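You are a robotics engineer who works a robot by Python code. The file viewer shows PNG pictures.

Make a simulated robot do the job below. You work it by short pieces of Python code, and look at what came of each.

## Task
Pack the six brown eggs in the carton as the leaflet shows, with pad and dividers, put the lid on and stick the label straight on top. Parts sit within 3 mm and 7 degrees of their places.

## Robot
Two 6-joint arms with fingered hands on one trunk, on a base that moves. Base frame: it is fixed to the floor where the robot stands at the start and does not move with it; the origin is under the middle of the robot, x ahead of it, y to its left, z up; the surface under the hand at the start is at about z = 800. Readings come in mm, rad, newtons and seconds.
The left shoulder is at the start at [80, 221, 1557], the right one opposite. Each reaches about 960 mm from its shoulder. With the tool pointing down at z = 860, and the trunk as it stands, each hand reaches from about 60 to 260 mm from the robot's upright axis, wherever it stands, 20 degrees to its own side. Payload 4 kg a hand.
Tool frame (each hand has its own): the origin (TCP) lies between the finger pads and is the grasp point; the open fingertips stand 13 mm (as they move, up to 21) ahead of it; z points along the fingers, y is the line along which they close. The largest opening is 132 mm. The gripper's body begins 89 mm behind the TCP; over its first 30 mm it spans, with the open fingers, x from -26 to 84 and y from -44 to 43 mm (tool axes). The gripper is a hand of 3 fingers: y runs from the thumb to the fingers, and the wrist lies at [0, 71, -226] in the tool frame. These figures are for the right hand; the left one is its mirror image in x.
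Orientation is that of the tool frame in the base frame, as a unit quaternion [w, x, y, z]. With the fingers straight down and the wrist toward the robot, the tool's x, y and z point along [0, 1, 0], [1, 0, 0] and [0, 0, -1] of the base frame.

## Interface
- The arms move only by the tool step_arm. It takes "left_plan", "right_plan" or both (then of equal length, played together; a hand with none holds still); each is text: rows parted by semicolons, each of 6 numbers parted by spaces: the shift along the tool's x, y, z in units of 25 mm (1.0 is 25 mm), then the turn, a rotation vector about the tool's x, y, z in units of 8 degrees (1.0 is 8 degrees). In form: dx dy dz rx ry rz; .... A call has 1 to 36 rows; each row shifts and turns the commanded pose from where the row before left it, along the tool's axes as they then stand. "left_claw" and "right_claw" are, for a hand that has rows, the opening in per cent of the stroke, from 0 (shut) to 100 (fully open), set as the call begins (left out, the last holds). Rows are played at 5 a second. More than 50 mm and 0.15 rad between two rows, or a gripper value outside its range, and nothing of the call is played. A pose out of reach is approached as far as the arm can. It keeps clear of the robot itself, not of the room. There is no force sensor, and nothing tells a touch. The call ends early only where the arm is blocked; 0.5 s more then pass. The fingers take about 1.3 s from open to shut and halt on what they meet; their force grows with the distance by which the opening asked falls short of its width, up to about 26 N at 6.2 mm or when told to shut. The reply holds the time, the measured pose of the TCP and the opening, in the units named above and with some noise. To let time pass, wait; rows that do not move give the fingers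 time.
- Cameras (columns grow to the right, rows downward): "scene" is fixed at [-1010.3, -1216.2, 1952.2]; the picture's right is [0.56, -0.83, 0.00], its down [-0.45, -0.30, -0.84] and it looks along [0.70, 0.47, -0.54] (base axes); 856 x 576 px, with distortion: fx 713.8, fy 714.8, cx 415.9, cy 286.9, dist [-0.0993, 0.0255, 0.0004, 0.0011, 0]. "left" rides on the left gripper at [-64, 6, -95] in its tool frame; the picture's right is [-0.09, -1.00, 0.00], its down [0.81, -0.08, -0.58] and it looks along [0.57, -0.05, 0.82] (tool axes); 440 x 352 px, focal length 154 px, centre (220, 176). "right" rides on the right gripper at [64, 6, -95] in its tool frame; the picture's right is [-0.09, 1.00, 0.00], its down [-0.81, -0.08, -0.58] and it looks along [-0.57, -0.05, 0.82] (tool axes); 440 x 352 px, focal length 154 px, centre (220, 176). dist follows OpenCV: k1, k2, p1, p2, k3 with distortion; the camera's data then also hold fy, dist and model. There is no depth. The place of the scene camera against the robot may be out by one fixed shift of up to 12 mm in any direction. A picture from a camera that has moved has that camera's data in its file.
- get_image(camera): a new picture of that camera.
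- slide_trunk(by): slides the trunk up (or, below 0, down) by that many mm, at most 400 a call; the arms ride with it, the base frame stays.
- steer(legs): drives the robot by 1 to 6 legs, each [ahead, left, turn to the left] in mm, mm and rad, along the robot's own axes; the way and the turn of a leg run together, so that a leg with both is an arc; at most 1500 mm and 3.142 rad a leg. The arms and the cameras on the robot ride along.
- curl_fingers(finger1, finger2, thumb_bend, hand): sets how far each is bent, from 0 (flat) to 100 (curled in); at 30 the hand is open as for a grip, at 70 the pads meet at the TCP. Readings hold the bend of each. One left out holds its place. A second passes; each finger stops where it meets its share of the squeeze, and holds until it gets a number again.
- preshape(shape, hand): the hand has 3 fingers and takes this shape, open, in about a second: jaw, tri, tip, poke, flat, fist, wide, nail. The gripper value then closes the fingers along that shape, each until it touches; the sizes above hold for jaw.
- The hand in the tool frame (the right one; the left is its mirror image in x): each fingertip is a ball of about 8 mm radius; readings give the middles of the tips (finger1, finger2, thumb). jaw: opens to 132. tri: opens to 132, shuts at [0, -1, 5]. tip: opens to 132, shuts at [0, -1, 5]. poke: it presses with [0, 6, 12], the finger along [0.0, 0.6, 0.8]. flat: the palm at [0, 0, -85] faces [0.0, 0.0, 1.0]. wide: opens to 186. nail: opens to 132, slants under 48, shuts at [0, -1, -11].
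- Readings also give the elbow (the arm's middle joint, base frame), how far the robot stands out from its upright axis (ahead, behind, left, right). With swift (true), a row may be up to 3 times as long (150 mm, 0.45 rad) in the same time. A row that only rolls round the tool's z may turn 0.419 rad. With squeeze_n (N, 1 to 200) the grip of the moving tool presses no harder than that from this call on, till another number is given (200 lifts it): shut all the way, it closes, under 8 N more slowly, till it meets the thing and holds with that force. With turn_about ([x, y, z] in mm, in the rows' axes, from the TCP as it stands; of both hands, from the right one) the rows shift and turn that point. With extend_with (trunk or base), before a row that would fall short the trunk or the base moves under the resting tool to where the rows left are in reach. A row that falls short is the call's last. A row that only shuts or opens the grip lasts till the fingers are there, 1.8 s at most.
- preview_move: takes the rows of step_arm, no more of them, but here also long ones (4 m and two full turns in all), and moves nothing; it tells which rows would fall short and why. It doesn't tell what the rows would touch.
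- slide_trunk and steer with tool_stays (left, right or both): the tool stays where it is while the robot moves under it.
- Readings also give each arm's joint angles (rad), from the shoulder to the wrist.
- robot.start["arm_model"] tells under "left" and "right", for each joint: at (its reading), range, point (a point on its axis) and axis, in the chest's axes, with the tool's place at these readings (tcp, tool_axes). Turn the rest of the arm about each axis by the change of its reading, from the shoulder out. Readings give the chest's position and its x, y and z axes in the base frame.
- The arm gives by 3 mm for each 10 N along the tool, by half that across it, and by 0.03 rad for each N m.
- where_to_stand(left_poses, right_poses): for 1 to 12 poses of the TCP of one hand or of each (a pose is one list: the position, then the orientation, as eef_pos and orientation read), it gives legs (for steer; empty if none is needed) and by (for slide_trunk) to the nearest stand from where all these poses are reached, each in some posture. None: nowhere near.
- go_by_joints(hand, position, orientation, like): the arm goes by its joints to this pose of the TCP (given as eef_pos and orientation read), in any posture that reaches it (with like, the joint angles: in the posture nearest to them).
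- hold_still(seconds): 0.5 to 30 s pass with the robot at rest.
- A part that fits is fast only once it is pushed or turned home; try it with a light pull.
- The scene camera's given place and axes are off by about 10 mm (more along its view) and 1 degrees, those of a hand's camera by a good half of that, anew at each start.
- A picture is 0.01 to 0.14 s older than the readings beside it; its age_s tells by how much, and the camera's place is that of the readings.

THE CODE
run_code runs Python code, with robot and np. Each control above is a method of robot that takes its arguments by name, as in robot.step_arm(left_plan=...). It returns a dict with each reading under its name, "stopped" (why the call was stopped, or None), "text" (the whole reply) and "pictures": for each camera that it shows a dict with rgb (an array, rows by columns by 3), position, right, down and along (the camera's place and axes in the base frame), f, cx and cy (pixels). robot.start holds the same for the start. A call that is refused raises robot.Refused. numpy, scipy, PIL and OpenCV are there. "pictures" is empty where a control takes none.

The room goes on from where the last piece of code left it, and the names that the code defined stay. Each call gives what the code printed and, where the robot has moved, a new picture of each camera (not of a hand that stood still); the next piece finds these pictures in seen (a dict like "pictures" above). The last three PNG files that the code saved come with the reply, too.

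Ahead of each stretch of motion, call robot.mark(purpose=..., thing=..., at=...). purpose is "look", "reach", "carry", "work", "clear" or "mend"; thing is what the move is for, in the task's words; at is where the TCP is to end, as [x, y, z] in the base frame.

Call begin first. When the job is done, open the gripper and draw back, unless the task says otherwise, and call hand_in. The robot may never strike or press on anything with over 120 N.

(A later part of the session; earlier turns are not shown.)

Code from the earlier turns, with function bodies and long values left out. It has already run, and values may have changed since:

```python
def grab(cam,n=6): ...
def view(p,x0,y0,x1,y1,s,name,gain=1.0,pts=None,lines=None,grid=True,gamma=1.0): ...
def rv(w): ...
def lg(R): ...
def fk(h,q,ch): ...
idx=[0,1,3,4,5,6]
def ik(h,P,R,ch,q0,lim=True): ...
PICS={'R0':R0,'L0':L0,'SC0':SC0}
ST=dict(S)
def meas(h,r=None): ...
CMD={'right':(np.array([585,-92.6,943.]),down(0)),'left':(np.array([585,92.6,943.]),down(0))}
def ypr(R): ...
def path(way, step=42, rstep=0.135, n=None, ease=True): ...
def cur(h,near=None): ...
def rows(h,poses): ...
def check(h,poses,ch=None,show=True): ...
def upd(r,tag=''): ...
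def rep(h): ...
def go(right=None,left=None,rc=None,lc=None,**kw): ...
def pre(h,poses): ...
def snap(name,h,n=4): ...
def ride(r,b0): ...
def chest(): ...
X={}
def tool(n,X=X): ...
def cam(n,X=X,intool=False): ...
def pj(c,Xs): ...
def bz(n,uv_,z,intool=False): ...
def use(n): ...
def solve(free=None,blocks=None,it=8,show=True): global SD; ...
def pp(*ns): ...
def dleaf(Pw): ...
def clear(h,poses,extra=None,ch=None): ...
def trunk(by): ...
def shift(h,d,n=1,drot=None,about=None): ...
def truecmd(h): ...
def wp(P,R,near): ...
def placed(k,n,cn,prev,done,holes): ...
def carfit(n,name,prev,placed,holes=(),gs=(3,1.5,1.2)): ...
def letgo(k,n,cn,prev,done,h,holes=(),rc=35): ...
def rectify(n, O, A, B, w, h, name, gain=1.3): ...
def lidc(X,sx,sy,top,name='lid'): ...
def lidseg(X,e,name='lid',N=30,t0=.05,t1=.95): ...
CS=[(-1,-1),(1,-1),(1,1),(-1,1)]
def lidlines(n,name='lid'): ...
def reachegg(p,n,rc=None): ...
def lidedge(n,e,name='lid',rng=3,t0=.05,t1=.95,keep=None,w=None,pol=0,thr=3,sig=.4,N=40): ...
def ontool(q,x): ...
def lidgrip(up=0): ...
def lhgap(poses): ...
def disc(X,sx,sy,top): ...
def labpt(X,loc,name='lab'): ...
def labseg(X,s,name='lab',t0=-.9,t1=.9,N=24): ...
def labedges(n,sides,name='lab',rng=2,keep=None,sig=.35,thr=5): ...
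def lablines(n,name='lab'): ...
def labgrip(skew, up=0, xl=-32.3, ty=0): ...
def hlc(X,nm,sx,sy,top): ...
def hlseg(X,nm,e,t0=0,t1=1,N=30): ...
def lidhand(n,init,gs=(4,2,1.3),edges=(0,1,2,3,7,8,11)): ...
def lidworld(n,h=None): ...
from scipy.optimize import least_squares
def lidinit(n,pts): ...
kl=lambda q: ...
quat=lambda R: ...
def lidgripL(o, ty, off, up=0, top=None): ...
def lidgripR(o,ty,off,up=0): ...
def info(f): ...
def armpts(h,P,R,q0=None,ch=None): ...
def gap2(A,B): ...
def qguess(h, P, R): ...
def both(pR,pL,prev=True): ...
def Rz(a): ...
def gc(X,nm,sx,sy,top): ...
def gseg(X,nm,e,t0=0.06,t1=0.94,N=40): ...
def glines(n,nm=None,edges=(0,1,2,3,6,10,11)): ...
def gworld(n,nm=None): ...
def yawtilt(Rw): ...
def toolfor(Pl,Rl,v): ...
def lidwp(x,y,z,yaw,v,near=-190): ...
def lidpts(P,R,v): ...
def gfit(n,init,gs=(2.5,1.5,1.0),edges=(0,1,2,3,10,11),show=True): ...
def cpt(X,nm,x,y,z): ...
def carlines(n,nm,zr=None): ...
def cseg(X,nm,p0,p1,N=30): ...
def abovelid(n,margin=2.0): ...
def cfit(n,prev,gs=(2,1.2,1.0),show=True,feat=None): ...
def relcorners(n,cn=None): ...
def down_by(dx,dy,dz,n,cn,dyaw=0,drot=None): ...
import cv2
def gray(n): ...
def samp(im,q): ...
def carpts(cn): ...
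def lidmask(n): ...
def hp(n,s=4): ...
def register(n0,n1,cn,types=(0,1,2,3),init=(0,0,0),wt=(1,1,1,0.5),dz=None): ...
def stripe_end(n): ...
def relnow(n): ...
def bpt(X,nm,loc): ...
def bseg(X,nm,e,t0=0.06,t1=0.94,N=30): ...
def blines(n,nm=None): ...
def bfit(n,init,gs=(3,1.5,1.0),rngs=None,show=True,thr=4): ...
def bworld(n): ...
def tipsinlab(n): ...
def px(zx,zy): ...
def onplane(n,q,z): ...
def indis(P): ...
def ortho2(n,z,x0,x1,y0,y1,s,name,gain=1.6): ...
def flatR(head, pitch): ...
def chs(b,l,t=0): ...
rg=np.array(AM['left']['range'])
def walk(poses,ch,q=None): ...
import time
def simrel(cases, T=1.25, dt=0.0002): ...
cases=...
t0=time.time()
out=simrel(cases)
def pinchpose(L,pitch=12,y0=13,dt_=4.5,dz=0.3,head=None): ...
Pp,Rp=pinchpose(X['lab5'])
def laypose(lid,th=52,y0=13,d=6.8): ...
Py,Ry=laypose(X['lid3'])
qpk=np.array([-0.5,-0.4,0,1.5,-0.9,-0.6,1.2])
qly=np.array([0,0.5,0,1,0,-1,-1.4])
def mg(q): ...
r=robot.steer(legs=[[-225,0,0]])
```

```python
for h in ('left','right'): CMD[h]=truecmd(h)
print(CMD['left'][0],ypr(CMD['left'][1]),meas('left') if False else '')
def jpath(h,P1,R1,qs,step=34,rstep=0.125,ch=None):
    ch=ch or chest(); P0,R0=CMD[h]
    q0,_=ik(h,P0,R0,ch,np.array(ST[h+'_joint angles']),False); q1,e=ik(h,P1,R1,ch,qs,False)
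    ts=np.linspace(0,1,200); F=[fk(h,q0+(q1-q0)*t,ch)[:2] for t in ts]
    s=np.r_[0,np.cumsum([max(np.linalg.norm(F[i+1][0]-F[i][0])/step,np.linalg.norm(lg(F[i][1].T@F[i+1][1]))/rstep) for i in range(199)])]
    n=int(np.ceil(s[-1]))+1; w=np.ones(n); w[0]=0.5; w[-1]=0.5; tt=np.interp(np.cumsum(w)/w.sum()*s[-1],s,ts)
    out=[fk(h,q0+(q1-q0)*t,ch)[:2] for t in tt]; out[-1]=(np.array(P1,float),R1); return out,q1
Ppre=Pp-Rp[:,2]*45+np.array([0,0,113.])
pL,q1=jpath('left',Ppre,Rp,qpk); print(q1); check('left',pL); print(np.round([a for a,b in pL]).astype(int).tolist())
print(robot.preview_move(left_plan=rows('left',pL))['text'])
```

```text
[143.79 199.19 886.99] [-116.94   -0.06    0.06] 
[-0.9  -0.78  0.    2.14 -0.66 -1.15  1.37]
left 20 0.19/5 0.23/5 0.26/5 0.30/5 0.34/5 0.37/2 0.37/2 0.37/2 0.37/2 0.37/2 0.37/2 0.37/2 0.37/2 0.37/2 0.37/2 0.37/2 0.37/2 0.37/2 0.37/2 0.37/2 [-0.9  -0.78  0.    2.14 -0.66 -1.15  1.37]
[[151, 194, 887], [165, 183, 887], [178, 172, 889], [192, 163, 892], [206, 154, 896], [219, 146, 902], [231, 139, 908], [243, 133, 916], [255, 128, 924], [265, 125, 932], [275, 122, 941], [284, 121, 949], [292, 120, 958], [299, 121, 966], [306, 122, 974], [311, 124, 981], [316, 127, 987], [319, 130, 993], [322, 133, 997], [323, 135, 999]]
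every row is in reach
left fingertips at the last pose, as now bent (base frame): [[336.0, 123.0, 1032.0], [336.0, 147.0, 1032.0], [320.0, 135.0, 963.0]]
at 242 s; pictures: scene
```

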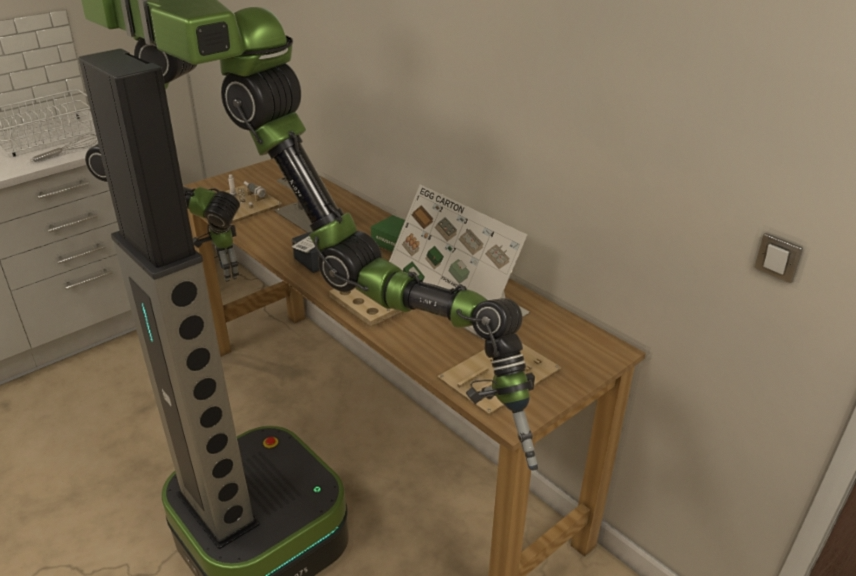

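```python
robot.mark(purpose='reach',thing='label',at=[float(x) for x in np.round(Pp)])
r=go(left=pL,lc=20)
snap('L29','left',8); use('L29'); print(PICS['L29']['tips'])
view(PICS['L29'],0,0,440,352,2.2,'/tmp/a.png',gain=1.3,lines=lablines('L29','lab5'),grid=False)
```

```text
left t 246.7 meas [322.6 134.7 999.5] [ -1.02 -78.     0.62] | meas-cmd [-0.63 -0.28  0.76] [ 0.13 -0.    0.1 ] | w 25.1 bend [62.0, 62.0, 62.0] q [-0.941, -0.787, 0.0, 2.142, -0.67, -1.168, 1.403] chest [-48.0, 23.8, 1517.6] stopped None
[[-12.2  21.    6.2]
 [ 12.4  22.7   5.8]
 [  0.3 -21.6   4.3]]
at 247 s; pictures: scene, left, a.png
```

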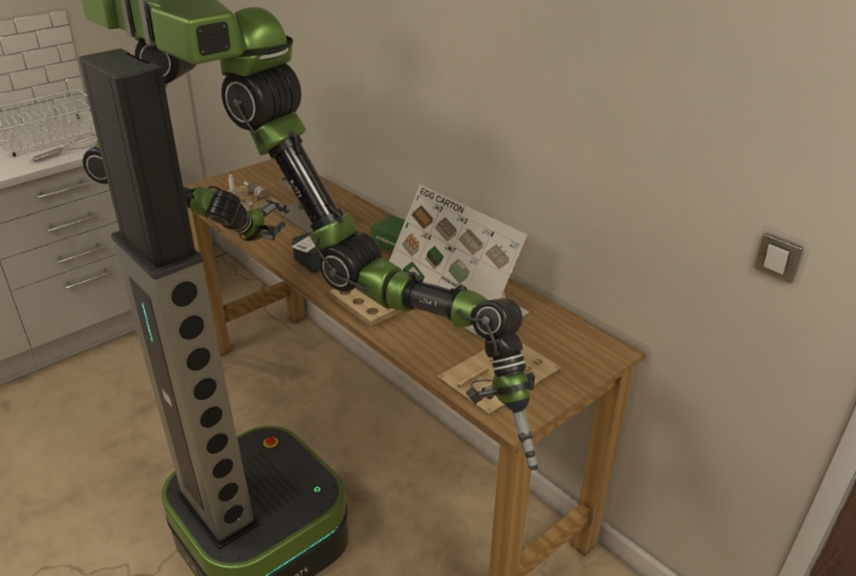

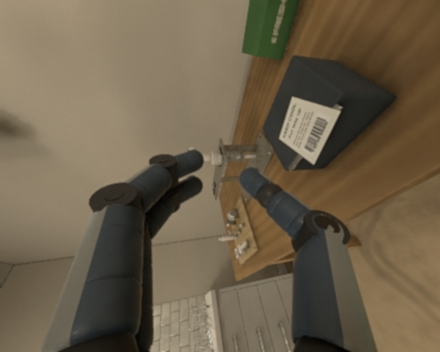

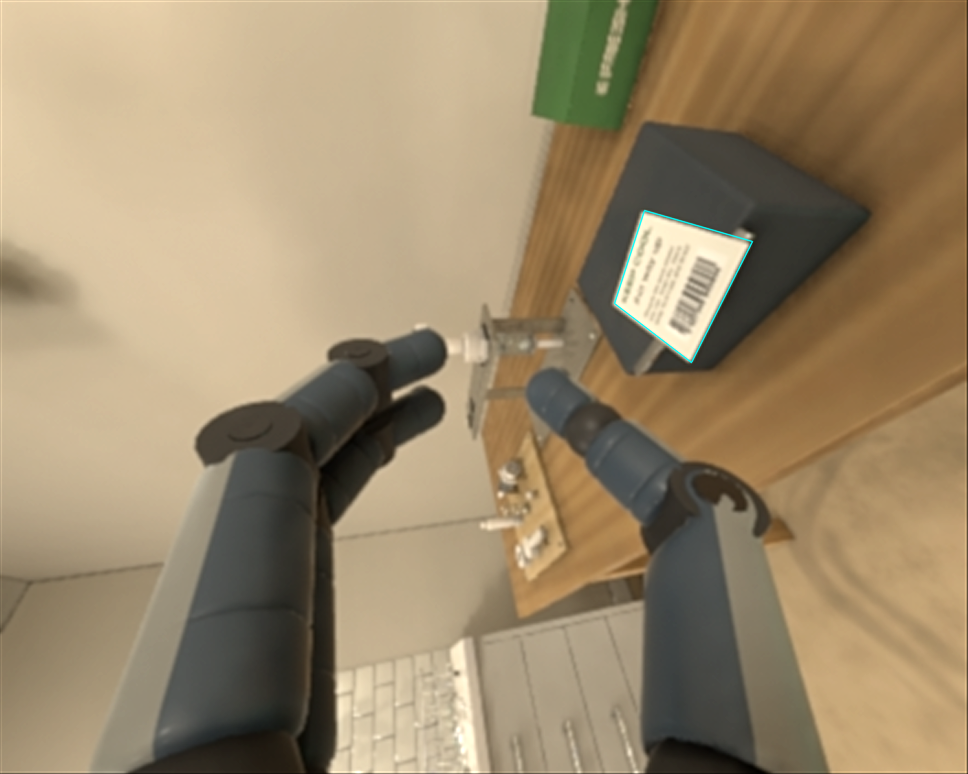

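```python
for rng in (2,1.2):
    labedges('L29',(0,1,2,3),'lab5',rng=rng)
    solve(free=['lab5','dL28','dL29'],blocks=lambda k:k.startswith('lab5'),show=rng<1.5)
pp('lab5','dL29')
r=robot.slide_trunk(by=-110); upd(r); print(r['stopped'])
for h in ('left','right'): CMD[h]=truecmd(h)
rep('left')
snap('L30','left',10); use('L30')
view(PICS['L30'],160,100,300,240,7,'/tmp/a.png',gain=1.5,lines=lablines('L30','lab5'),grid=False)
```

```text
rms 0.16 {}
lab5 [405.39 121.58 875.84  -0.58  -0.03  -0.31] +- [0.51 0.41 0.42 0.22 0.33 0.21]
dL29 [ 0.   -0.38 -0.55 -0.09  0.33 -0.05] +- [0.45 0.41 0.42 0.89 0.88 0.89]
None
left t 248.6 meas [323.6 134.2 890. ] [ -1.39 -78.06   0.81] | meas-cmd [ 0.45 -0.69  1.41] [ 0.17 -0.09 -0.08] | w 25.1 bend [62.0, 62.0, 62.0] q [-0.939, -0.787, 0.0, 2.145, -0.67, -1.169, 1.398] chest [-47.7, 24.7, 1407.8] stopped None
at 249 s; pictures: scene, right, left, a.png
```

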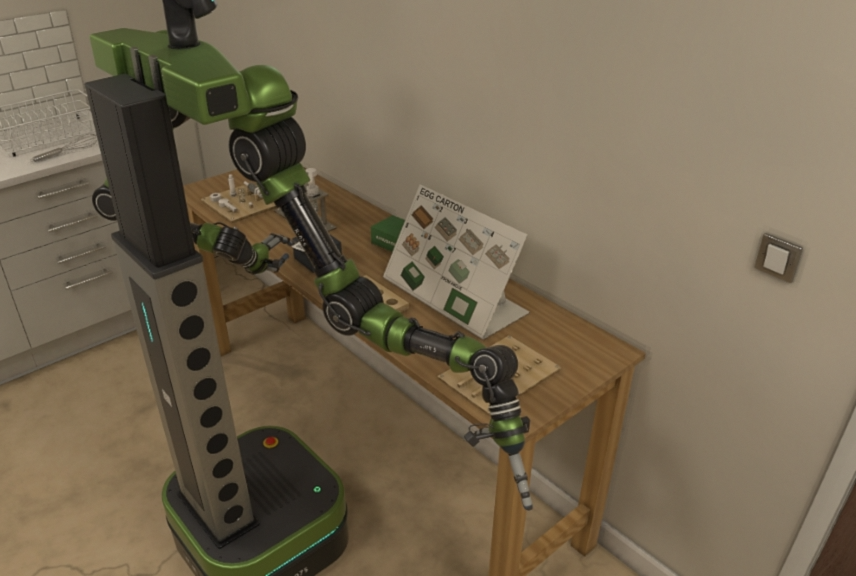

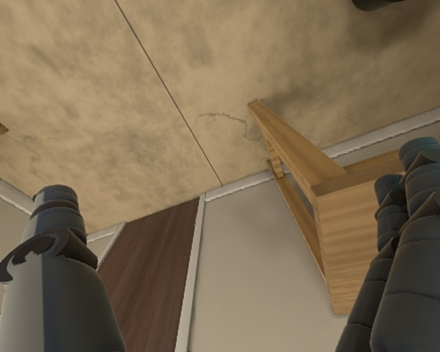

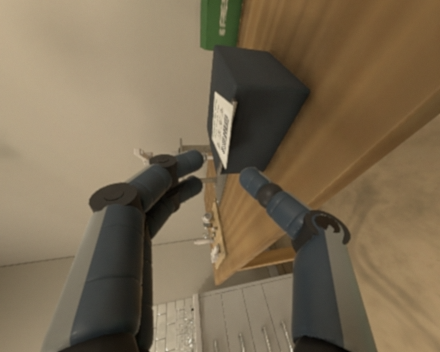

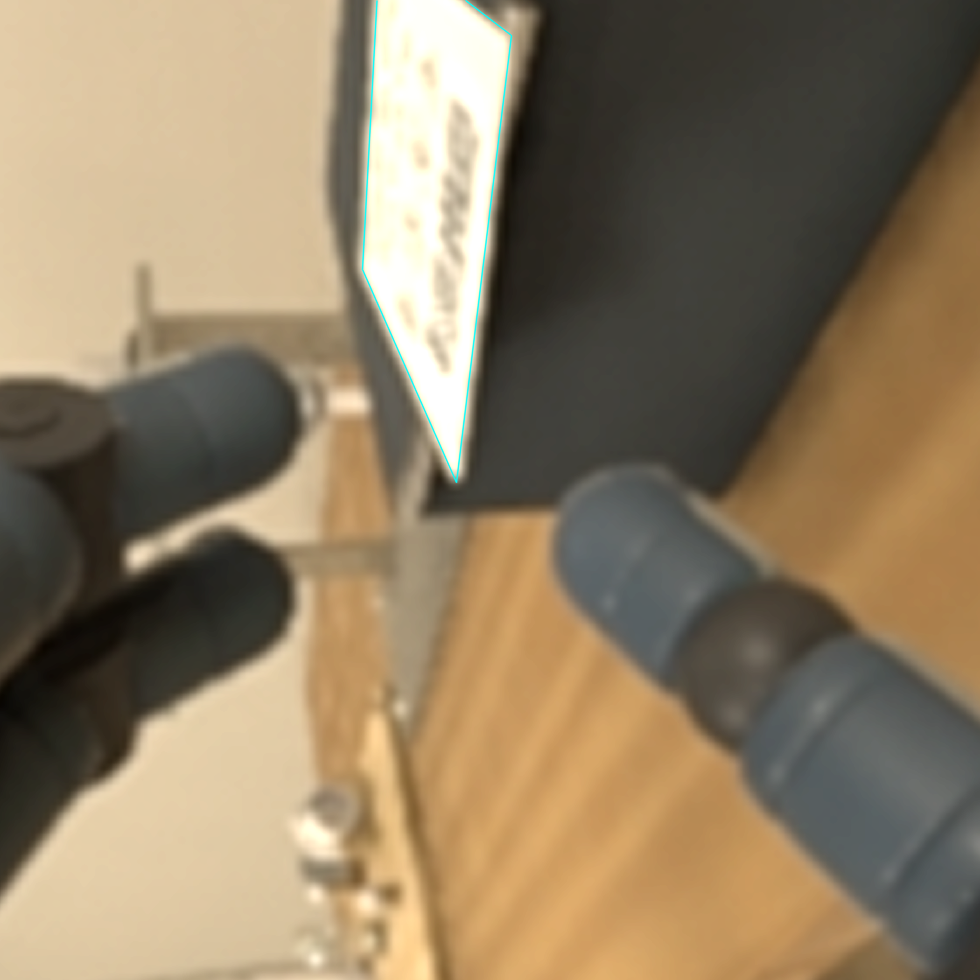

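```python
Pp,Rp=pinchpose(X['lab5'],y0=12.5,dt_=4.3,dz=0.3); print(Pp)
P0,R0=CMD['left']
n=5; w=np.array([0.14,0.42,0.72,0.92,1.0])
pL=[(P0+(Pp-P0)*t+np.array([0,0,-2.0])*4*t*(1-t),R0@rv(lg(R0.T@Rp)*t)) for t in w]
check('left',pL); pre('left',pL)
r=go(left=pL)
snap('L31','left',10); use('L31')
view(PICS['L31'],170,70,290,230,6,'/tmp/a.png',gain=1.2,lines=lablines('L31','lab5'),grid=False)
P,R=tool('L31',X); print('tips in label frame',((PICS['L31']['tips']@R.T+P-X['lab5'][:3])@Rz(X['lab5'][3])).round(1))
```

```text
[367.23 134.46 876.62]
left 5 0.38/2 0.40/2 0.42/2 0.44/2 0.45/2 [-0.55 -0.7   0.    2.07 -0.57 -0.96  1.03]
every row is in reach
left fingertips at the last pose, as now bent (base frame): [[377.0, 122.0, 896.0], [378.0, 146.0, 897.0], [367.0, 134.0, 855.0]]
left t 250.0 meas [367.4 133.7 879.2] [ -1.14 -78.     0.51] | meas-cmd [ 0.17 -0.76  2.58] [ 0.11 -0.   -0.07] | w 25.1 bend [62.0, 62.0, 62.0] q [-0.562, -0.714, 0.0, 2.087, -0.576, -0.965, 1.047] chest [-47.9, 24.4, 1407.8] stopped None
tips in label frame [[-27.9   0.6  22.9]
 [-27.9  25.2  24.8]
 [-38.6  13.2 -18.3]]
at 250 s; pictures: scene, left, a.png
```

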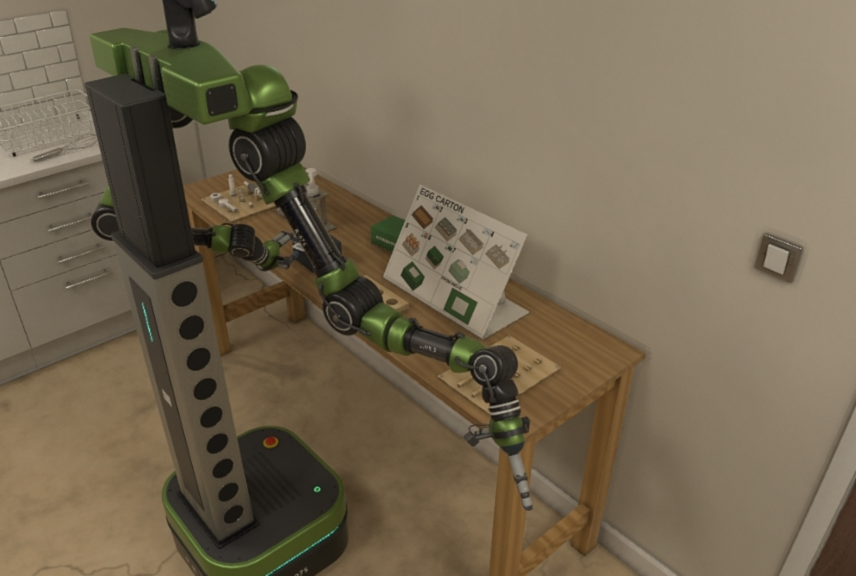

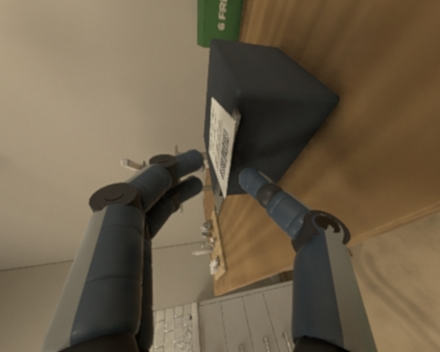

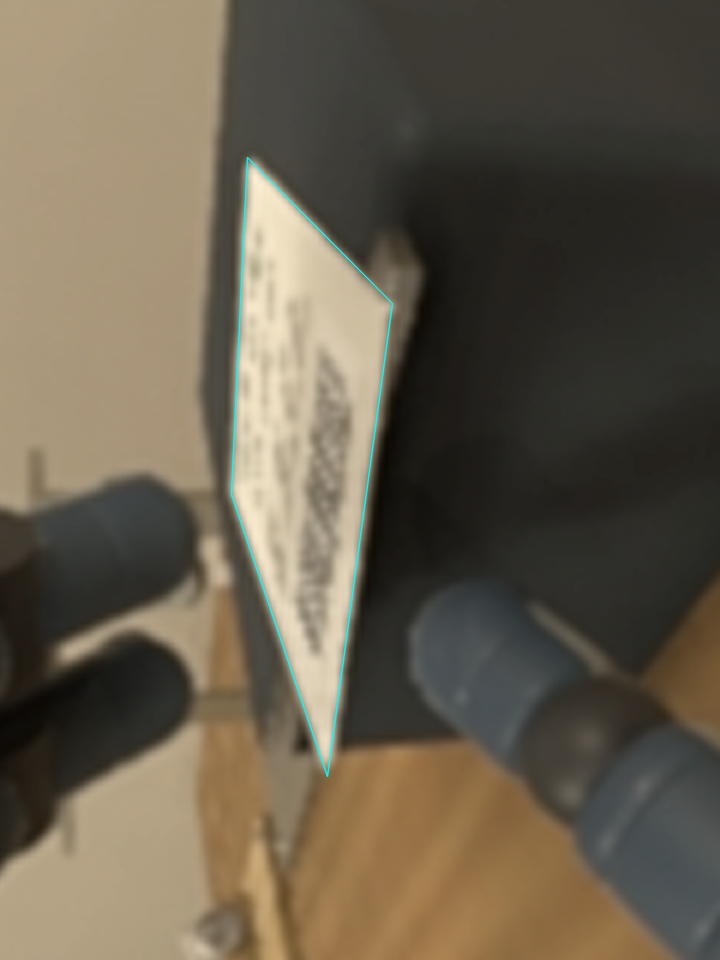

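```python
for n in ('L30','L31'):
  for rng in (2,1.2):
    labedges(n,(0,1,2,3),'lab5',rng=rng)
    solve(free=['lab5','dL28','dL29','dL30']+(['dL31'] if n=='L31' else []),blocks=lambda k:k.startswith('lab5'),show=rng<1.5)
pp('lab5','dL30','dL31')
P,R=tool('L31',X); T=((PICS['L31']['tips']@R.T+P-X['lab5'][:3])@Rz(X['lab5'][3])); print('tips in label frame',T.round(1))
dz=-((T[:2,2].mean()+T[2,2])/2-0.6+0.85-0.5); print(dz)
if -4<dz<0 and -40<T[2,0]<-37:
    robot.mark(purpose='carry',thing='label',at=[680,-37,926])
    pL=shift('left',np.array([0,0,dz]),1); pL=pL*4
    r=go(left=pL,lc=0,squeeze_n=6)
    snap('L32','left',10); use('L32'); print(PICS['L32']['tips'])
    view(PICS['L32'],170,70,290,230,6,'/tmp/a.png',gain=1.2,lines=lablines('L32','lab5'),grid=False)
```

```text
rms 0.22 {}
rms 0.24 {}
lab5 [405.   121.49 875.87  -0.84   0.03  -0.56] +- [0.44 0.3  0.3  0.17 0.16 0.11]
dL30 [ 0.47 -0.07 -0.12 -0.06  0.41  0.09] +- [0.49 0.32 0.3  0.89 0.87 0.89]
dL31 [ 0.24  0.07 -0.11 -0.01 -0.03  0.2 ] +- [0.46 0.32 0.3  0.89 0.87 0.89]
tips in label frame [[-27.2   0.6  22.8]
 [-27.4  25.2  24.6]
 [-38.   13.2 -18.4]]
-2.3846480167620427
left t 251.4 meas [368.  133.8 876.2] [ -1.7  -78.11   1.07] | meas-cmd [ 0.77 -0.66  1.96] [ 0.22 -0.12 -0.08] | w 0.0 bend [70.0, 70.0, 71.0] q [-0.567, -0.709, 0.0, 2.077, -0.581, -0.962, 1.054] chest [-47.7, 24.4, 1407.9] stopped None
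[[-11.7   6.6   5.3]
 [ 11.6   7.1   5.1]
 [  0.1  -8.4   3.3]]
at 251 s; pictures: scene, left, a.png
```

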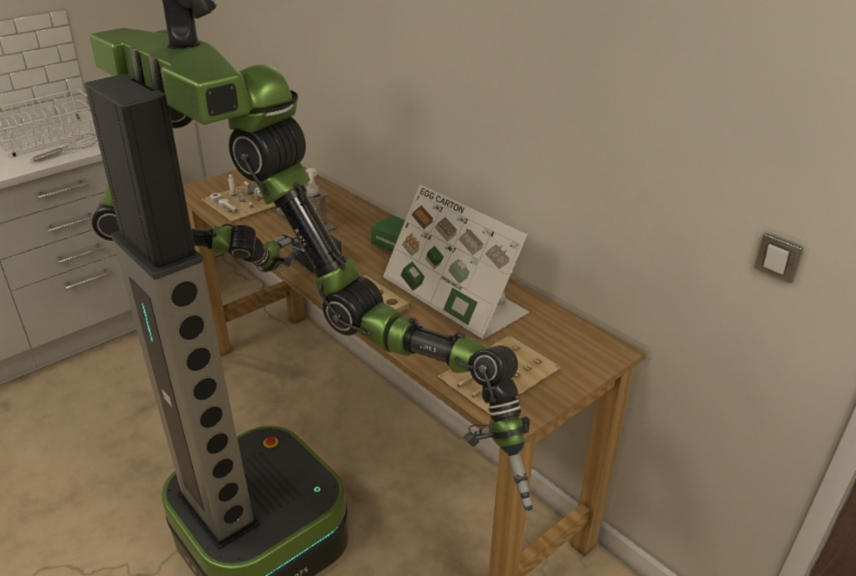

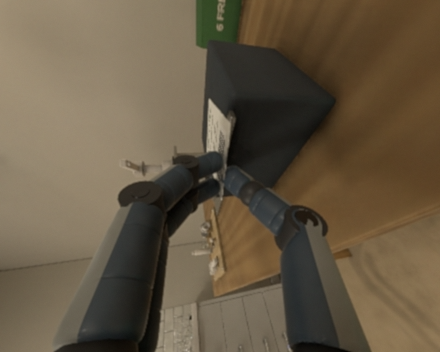

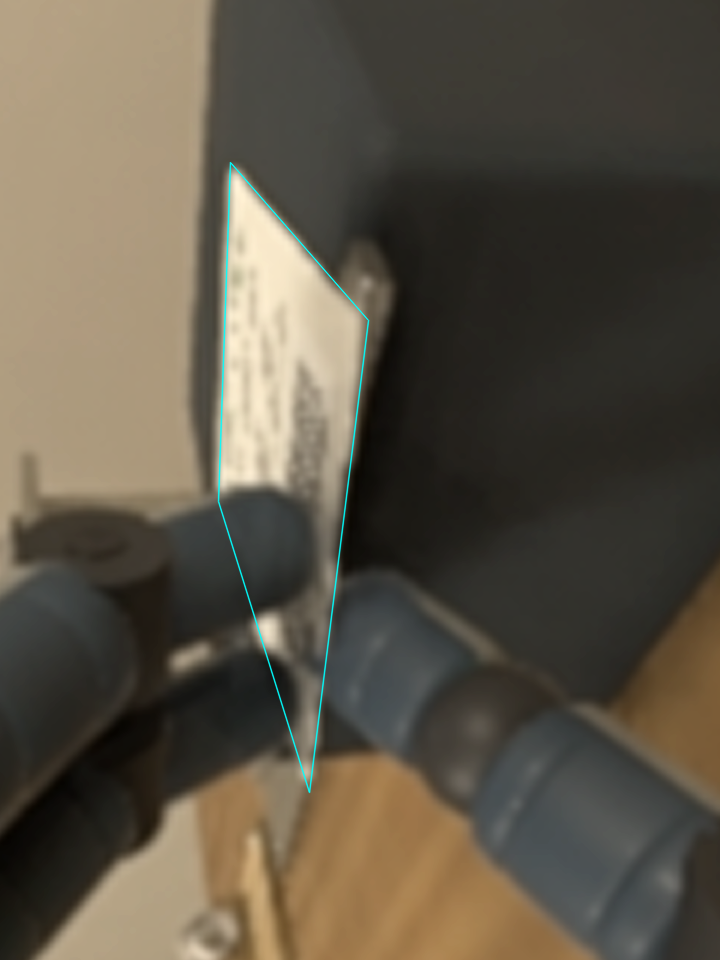

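```python
RB1=flatR(0,0).T
P,R=tool('L32',X); Rlab=Rz(X['lab5'][3]); init=np.r_[R.T@(X['lab5'][:3]-P),np.degrees(lg(RB1.T@R.T@Rlab))]; print('by world model',init.round(2))
bfit('L32',init,gs=(1.5,1.0),rngs={0:(0.05,0.4),1:(0.3,0.5),2:(0.15,0.94),3:(0.06,0.94)}); print(tipsinlab('L32'))
X['bL32w']=init
P0,R0=CMD['left']
pL=[(P0+np.array([-0.08*z,0,z]),R0) for z in (3,9,18,29,38,42)]
check('left',pL)
r=go(left=pL)
snap('L33','left',10); use('L33'); print(PICS['L33']['tips'])
view(PICS['L33'],180,70,280,210,7,'/tmp/a.png',gain=1.2,grid=False)
```

```text
by world model [-11.94   6.78  36.13  -0.22 -11.9   -0.23]
rms 1.18 {'bL32E1@L32': 3.8}
bL32 [-11.46   7.11  38.59   0.1  -12.89  -1.05] +- [0.52 0.08 1.75 0.36 0.18 0.32]
[[-32.6  -0.8   6.9]
 [-33.1  22.5   7.5]
 [-38.1  10.9  -7.2]]
left 6 0.45/2 0.44/2 0.43/2 0.40/3 0.37/3 0.36/3 [-0.57 -0.74  0.    2.2  -0.54 -1.05  0.99]
left t 253.2 meas [364.8 133.9 918. ] [ -1.14 -78.     0.51] | meas-cmd [ 0.93 -0.56  1.76] [ 0.11 -0.   -0.07] | w 0.0 bend [71.0, 71.0, 72.0] q [-0.585, -0.747, 0.0, 2.217, -0.552, -1.058, 1.009] chest [-47.9, 24.4, 1407.8] stopped None
[[-11.5   6.6   5.1]
 [ 11.6   7.1   5.1]
 [  0.1  -8.4   3.3]]
at 253 s; pictures: scene, left, a.png
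```

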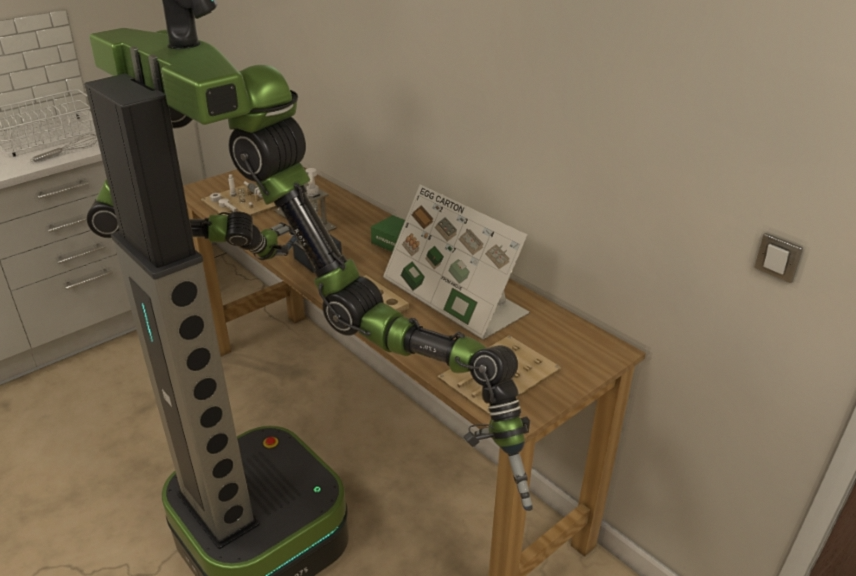

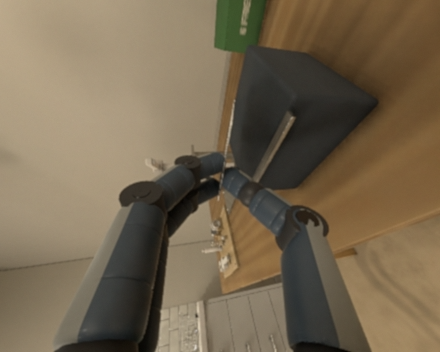

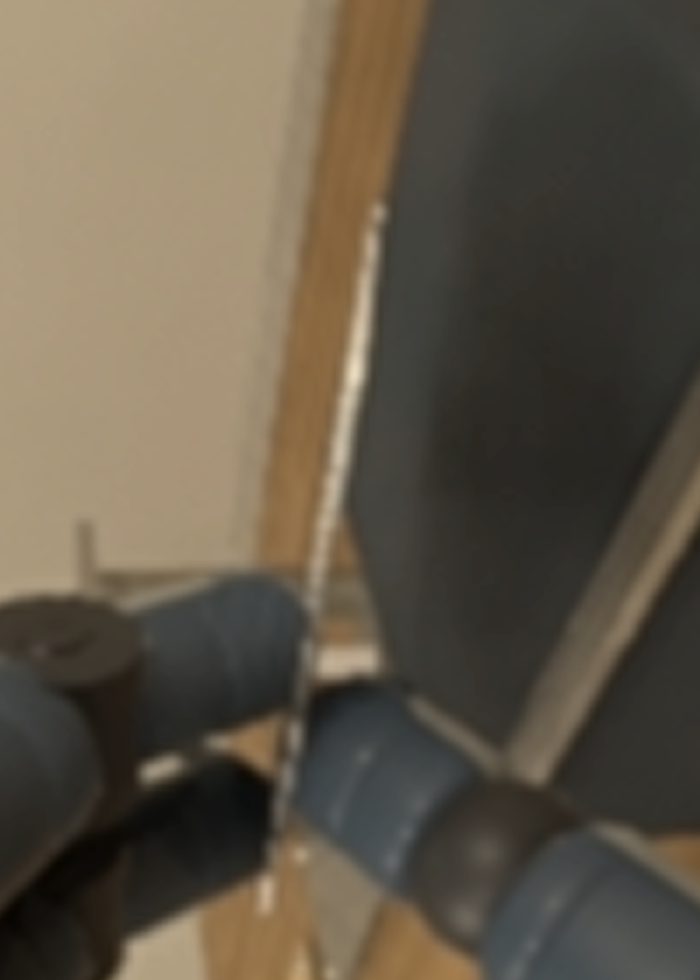

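```python
def bcorners(v,z=0):
    X['_t']=np.array(v,float); d=(40.3,30.2); out=bpt(X,'_t',np.array([[sx*d[0],sy*d[1],z] for sx,sy in CS])); X.pop('_t'); return out
def render(v,c,x0,y0,x1,y1,ss=8,th=1.0):
    q=np.vstack([pj(c,bcorners(v,0)),pj(c,bcorners(v,-th))]); q=((q-[x0,y0]+0.5)*ss-0.5)
    m=np.zeros(((y1-y0)*ss,(x1-x0)*ss),np.uint8); cv2.fillConvexPoly(m,cv2.convexHull(np.round(q*16).astype(np.int32)),255,cv2.LINE_AA,4)
    return cv2.resize(m.astype(np.float32)/255,(x1-x0,y1-y0),interpolation=cv2.INTER_AREA)
def ridge(n,ys,guess):
    im=PICS[n]['rgb'].astype(float)[:,:,2]; out=[]
    for y in ys:
        x=int(round(guess(y))); seg_=im[y,x-4:x+5]; bg=np.linspace(seg_[:2].mean(),seg_[-2:].mean(),9); e=np.maximum(seg_-np.maximum(bg,0),0)[2:7]
        out.append((y,x-2+(e*np.arange(5)).sum()/max(e.sum(),1e-6),e.sum()))
    return np.array(out)
g_=lambda y:234.3+(y-99)*(217.9-234.3)/(200.3-99)
rd=ridge('L33',list(range(95,150,2))+list(range(192,205)),g_); print(rd.round(1).tolist())
c=cam('L33',X,True)
for pit in (2,3.5,5):
    v=[-11.9,-0.25-32.7*np.sin(np.radians(pit)),4.3+32.7*np.cos(np.radians(pit)),0,pit,-0.23]; print(pit,pj(c,bcorners(v)).round(1).tolist())
print(pj(cam('L32',X,True),bcorners(X['bL32w'])).round(1).tolist())
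```

```text
[[95.0, 234.1, 13.7], [97.0, 233.6, 9.6], [99.0, 233.7, 47.9], [101.0, 233.8, 100.0], [103.0, 233.0, 77.6], [105.0, 232.9, 136.4], [107.0, 232.8, 128.4], [109.0, 232.4, 141.1], [111.0, 232.1, 162.2], [113.0, 231.9, 171.0], [115.0, 231.7, 182.8], [117.0, 231.4, 225.2], [119.0, 231.2, 221.5], [121.0, 230.8, 237.5], [123.0, 230.6, 279.8], [125.0, 230.3, 234.0], [127.0, 229.8, 224.2], [129.0, 229.4, 202.0], [131.0, 229.1, 193.0], [133.0, 228.7, 207.8], [135.0, 228.5, 214.5], [137.0, 228.3, 172.8], [139.0, 227.7, 194.8], [141.0, 227.5, 171.8], [143.0, 227.1, 165.5], [145.0, 226.7, 181.5], [147.0, 226.3, 131.5], [149.0, 225.7, 97.4], [192.0, 219.0, 7.8], [193.0, 219.4, 20.0], [194.0, 219.2, 40.0], [195.0, 218.5, 88.5], [196.0, 218.2, 117.2], [197.0, 218.0, 117.5], [198.0, 218.0, 99.0], [199.0, 217.9, 99.4], [200.0, 217.7, 80.0], [201.0, 217.8, 35.0], [202.0, 218.2, 15.0], [203.0, 217.9, 6.2], [204.0, 217.4, 8.4]]
2 [[227.8, 123.6], [227.2, 99.0], [221.5, 153.9], [218.8, 201.4]]
3.5 [[227.5, 123.5], [229.1, 99.2], [223.0, 154.1], [218.6, 201.3]]
5 [[227.1, 123.5], [231.0, 99.4], [224.6, 154.2], [218.3, 201.3]]
[[230.4, 123.7], [208.8, 97.5], [206.6, 153.4], [220.9, 201.4]]
at 253 s; pictures: none, as the robot has not moved
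```

```python
def rowspan(q,y):
    xs=[]
    for i in range(4):
        a,b=q[i],q[(i+1)%4]
        if (a[1]-y)*(b[1]-y)<=0 and a[1]!=b[1]: xs.append(a[0]+(y-a[1])*(b[0]-a[0])/(b[1]-a[1]))
    return (min(xs)+max(xs))/2 if xs else q[np.abs(q[:,1]-y).argmin(),0]
def vof(p): # pinch-based: lateral, depth along label, y, roll, pitch, yaw
    return np.array([p[0],p[2]-p[1]*np.sin(np.radians(p[4])),4.3+p[1]*np.cos(np.radians(p[4])),p[3],p[4],p[5]])
def edgefit(n,rd,ends):
    c=cam(n,X,True)
    def f_(p):
        q=pj(c,bcorners(vof(p),-0.25))
        return np.r_[[(rowspan(q,y)-x)/0.3*0.5 for y,x,_ in rd],(q[1,1]-ends[0])/0.5,(q[3,1]-ends[1])/0.5,(p[0]+11.9)/0.6,(p[1]-32.7)/0.7,(p[5]+0.23)/0.4,(p[2]+0.5)/1.0]
    r_=least_squares(f_,[-11.9,32.7,-0.5,0,7,-0.23]); print(r_.x.round(2),'rms',np.sqrt(np.mean(r_.fun**2)).round(2),r_.fun[-6:].round(1)); return vof(r_.x)
sel=rd[((rd[:,0]>=101)&(rd[:,0]<=145))|((rd[:,0]>=195)&(rd[:,0]<=200))]
X['bL33']=edgefit('L33',sel,(98.7,200.7)); print(X['bL33'],tipsinlab('L33'))
def labR(v): return RB1@rv(np.radians(v[3:]))
def layfor(lid,v,th=52,up=0,back=0):
    hdg=lid[3]-90; Rb=Rz(hdg); Rw=Rb@rv(np.array([0,np.radians(th),0])); far=np.array(lid[:3])+Rb@np.array([40.3-back,0,up])
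    cen=far-Rw@np.array([40.3,0,-0.5]); Rt=Rw@labR(v).T; return cen-Rt@v[:3],Rt
v=X['bL33']; Py,Ry=layfor(X['lid3'],v,up=14); print(Py,ypr(Ry))
q,e=ik('left',Py,Ry,chest(),qly,False); print(q,e,mg(q))
def labcor(P,R,v): return P+bcorners(v)@R.T
l0=cur('left',0); print(np.round(l0,1)); g=wp(Py,Ry,-90)
way=[l0,[470,110,955,-25,-70,0],[620,25,972,-72,-52,0],[g[0]-3,g[1]+4,g[2]+18,g[3]+2,g[4]-1,g[5]],g]
pL=path(way,step=34,rstep=0.115); check('left',pL); clear('left',pL); pre('left',pL)
print('label lowest z',[int(labcor(P,R,v)[:,2].min()) for P,R in pL]); print('label-leaflet',[int(dleaf(labcor(P,R,v)).min()) for P,R in pL])
print([tuple(np.round(P).astype(int).tolist()) for P,R in pL])
```

```text
[-12.44  32.7   -0.88   2.87   5.19  -0.41] rms 0.28 [ 0.8 -0.1 -0.9 -0.  -0.5 -0.4]
[-12.44  -3.84  36.86   2.87   5.19  -0.41] [[-32.6   1.2   7.5]
 [-32.7  24.3   6.8]
 [-33.1  12.   -8.2]]
[679.   -37.94 940.  ] [-92.4  -43.14  -2.13]
[ 0.01  0.76  0.    0.89  0.06 -1.67 -1.38] 2.2009871079126546e-13 0.33814309779542473
[363.9 134.5 916.2  -0.6 -78.    0. ]
left 17 0.34/3 0.30/3! 0.29/3 0.30/3 0.34/3 0.38/3 0.42/5 0.33/5 0.26/5 0.21/5 0.17/5 0.15/5 0.15/5 0.17/5 0.21/5 0.30/5 0.34/5 [ 0.01  0.76  0.    0.89  0.06 -1.67 -1.38]
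leaflet gap [270, 260, 250, 239, 229, 219, 209, 199, 189, 179, 169, 160, 148, 132, 117, 109, 110] wall gap 58.0
every row is in reach
left fingertips at the last pose, as now bent (base frame): [[667.0, -45.0, 941.0], [691.0, -48.0, 941.0], [679.0, -35.0, 933.0]]
label lowest z [896, 905, 913, 918, 920, 921, 922, 922, 922, 921, 920, 918, 916, 912, 906, 890, 879]
label-leaflet [221, 208, 195, 183, 171, 161, 151, 141, 133, 125, 119, 114, 111, 107, 107, 114, 118]
[(378, 132, 922), (406, 127, 934), (432, 121, 944), (457, 114, 952), (479, 107, 957), (500, 99, 960), (520, 90, 963), (539, 80, 966), (557, 69, 968), (575, 58, 970), (592, 46, 971), (610, 33, 972), (628, 18, 972), (647, -1, 970), (665, -21, 965), (678, -36, 951), (679, -38, 940)]
at 253 s; pictures: scene
```

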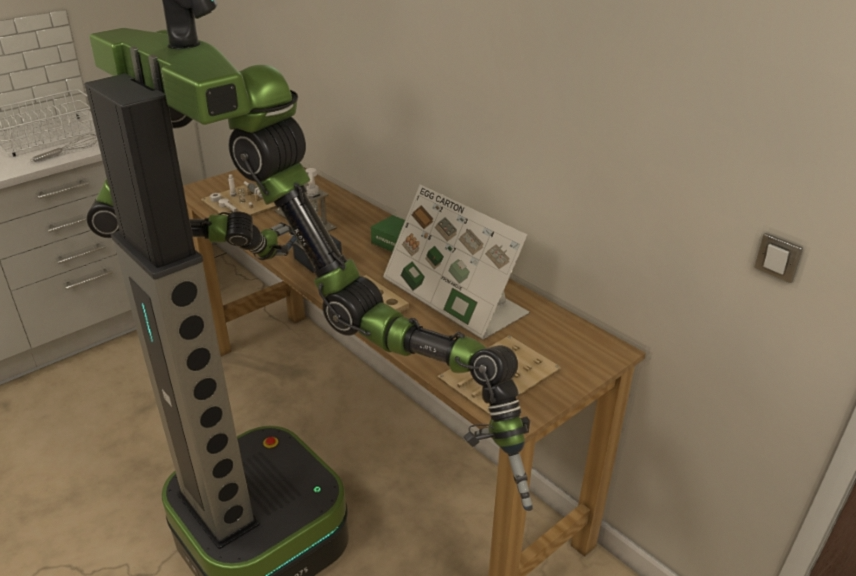

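```python
c=cam('SC10',X)
base=bz('SC10',[(318,222)],803); print(base)
base=np.ravel(base)[:3]
for z in (950,1000,1030): print(z,pj(c,np.r_[base[:2],z]).round())
def pumpgap(pL):
    q=np.array(ST['left_joint angles']); out=[]
    B=np.array([[base[0],base[1],z,60 if z<960 else 25] for z in np.arange(820,1021,20)])
    for P,R in pL:
        A,q,_,_,_=armpts('left',P,R,q); out.append(gap2(A,B)[0])
    return out
way=[l0,[400,129,934,-5,-77,0],[480,105,955,-24,-70,0],[620,22,970,-70,-52,0],[g[0]-3,g[1]+4,g[2]+16,g[3]+2,g[4]-1,g[5]],g]
pL=path(way,step=25,rstep=0.115); check('left',pL); print('pump gap',pumpgap(pL)); pre('left',pL)
print('label lowest z',[int(labcor(P,R,v)[:,2].min()) for P,R in pL])
```

```text
[[639.51 281.75 803.  ]]
950 [[315. 183.]]
1000 [[314. 170.]]
1030 [[313. 161.]]
left 18 0.35/3 0.32/3 0.31/3 0.31/3 0.32/3 0.35/3 0.40/3 0.42/5 0.34/5 0.27/5 0.21/5 0.17/5 0.16/5 0.16/5 0.18/5 0.23/5 0.31/5 0.34/5 [ 0.01  0.76  0.    0.89  0.06 -1.67 -1.38]
pump gap [222, 205, 188, 174, 163, 154, 149, 139, 122, 109, 100, 97, 98, 106, 120, 139, 152, 152]
every row is in reach
left fingertips at the last pose, as now bent (base frame): [[666.0, -45.0, 941.0], [690.0, -48.0, 941.0], [679.0, -34.0, 933.0]]
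label lowest z [897, 906, 913, 917, 919, 920, 920, 921, 920, 920, 919, 918, 916, 913, 909, 903, 887, 879]
at 253 s; pictures: scene
```

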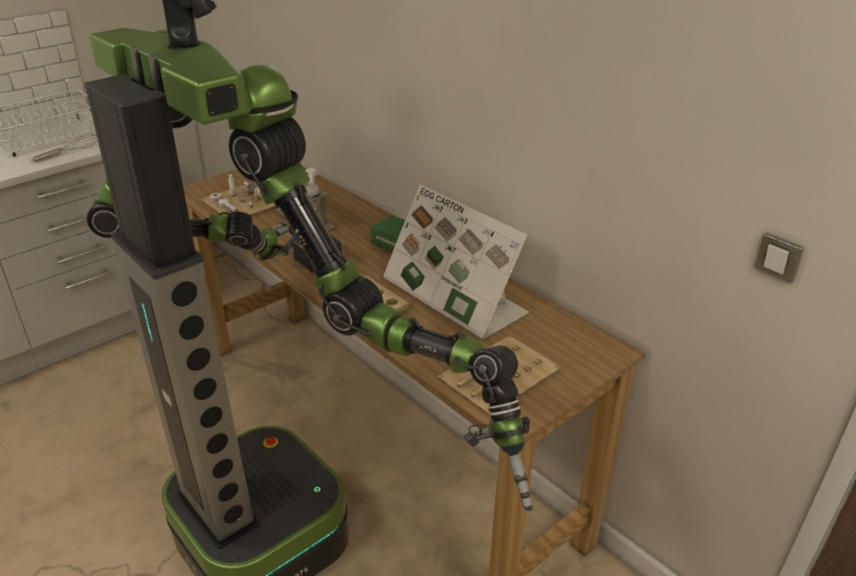

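```python
robot.mark(purpose='carry',thing='label',at=[679,-38,926])
r=go(left=pL)
snap('L34','left',10); use('L34'); print(PICS['L34']['tips'])
c=cam('L34',X,True); q=pj(c,bcorners(X['bL33'])); 
view(PICS['L34'],140,0,400,260,3.8,'/tmp/a.png',gain=1.4,lines=lidlines('L34','lid3'),pts=q,grid=False)
```

```text
left t 257.2 meas [677.7 -38.6 940.3] [-92.53 -43.15  -2.33] | meas-cmd [-1.3  -0.66  0.3 ] [-0.    0.14 -0.27] | w 0.0 bend [71.0, 71.0, 71.0] q [0.01, 0.737, 0.0, 0.942, 0.061, -1.696, -1.386] chest [-45.9, 22.3, 1407.6] stopped None
[[-12.4   5.7   5.9]
 [ 12.4   5.4   5.4]
 [ -1.2  -7.5   3.4]]
at 257 s; pictures: scene, left, a.png
```

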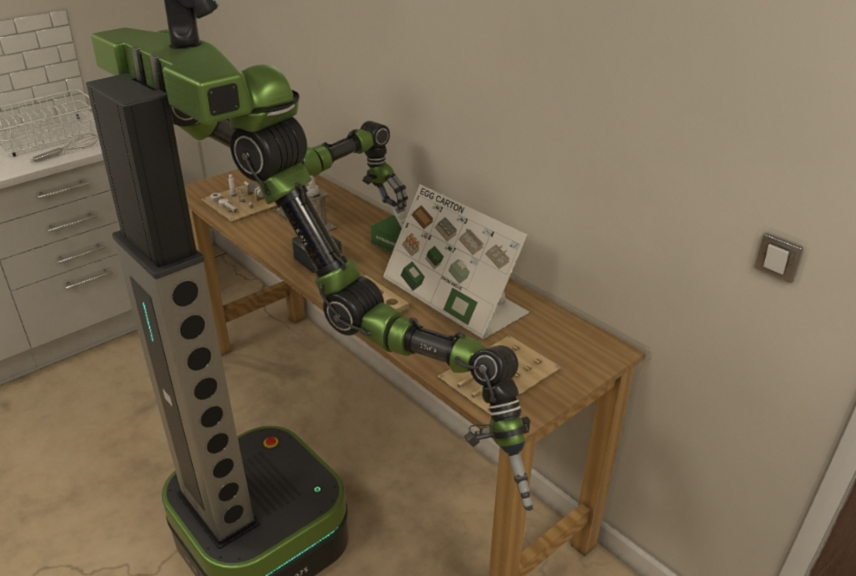

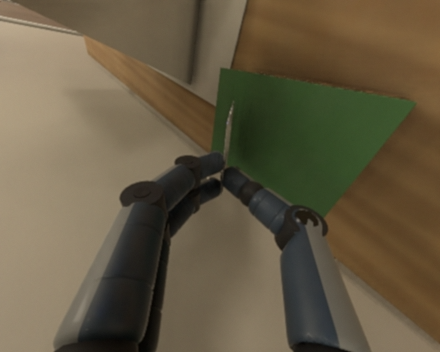

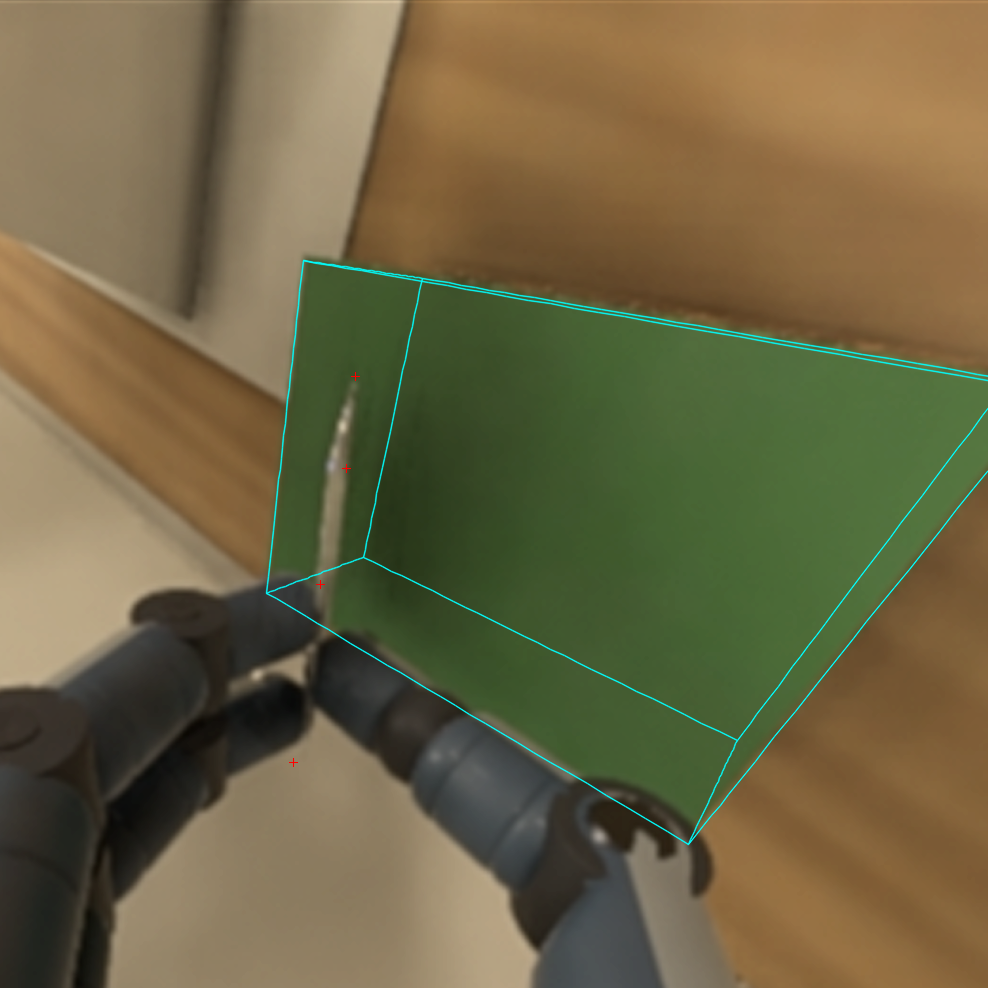

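```python
view(PICS['L34'],200,85,260,215,7.5,'/tmp/a.png',gain=1.9,grid=False)
view(PICS['L33'],200,85,260,215,7.5,'/tmp/b.png',gain=1.3,grid=False)
PICS['SC13']=grab('scene',8); view(PICS['SC13'],365,165,430,250,11,'/tmp/c.png',gain=1.6,grid=False)
```

```text
at 257 s; pictures: a.png, b.png, c.png
```

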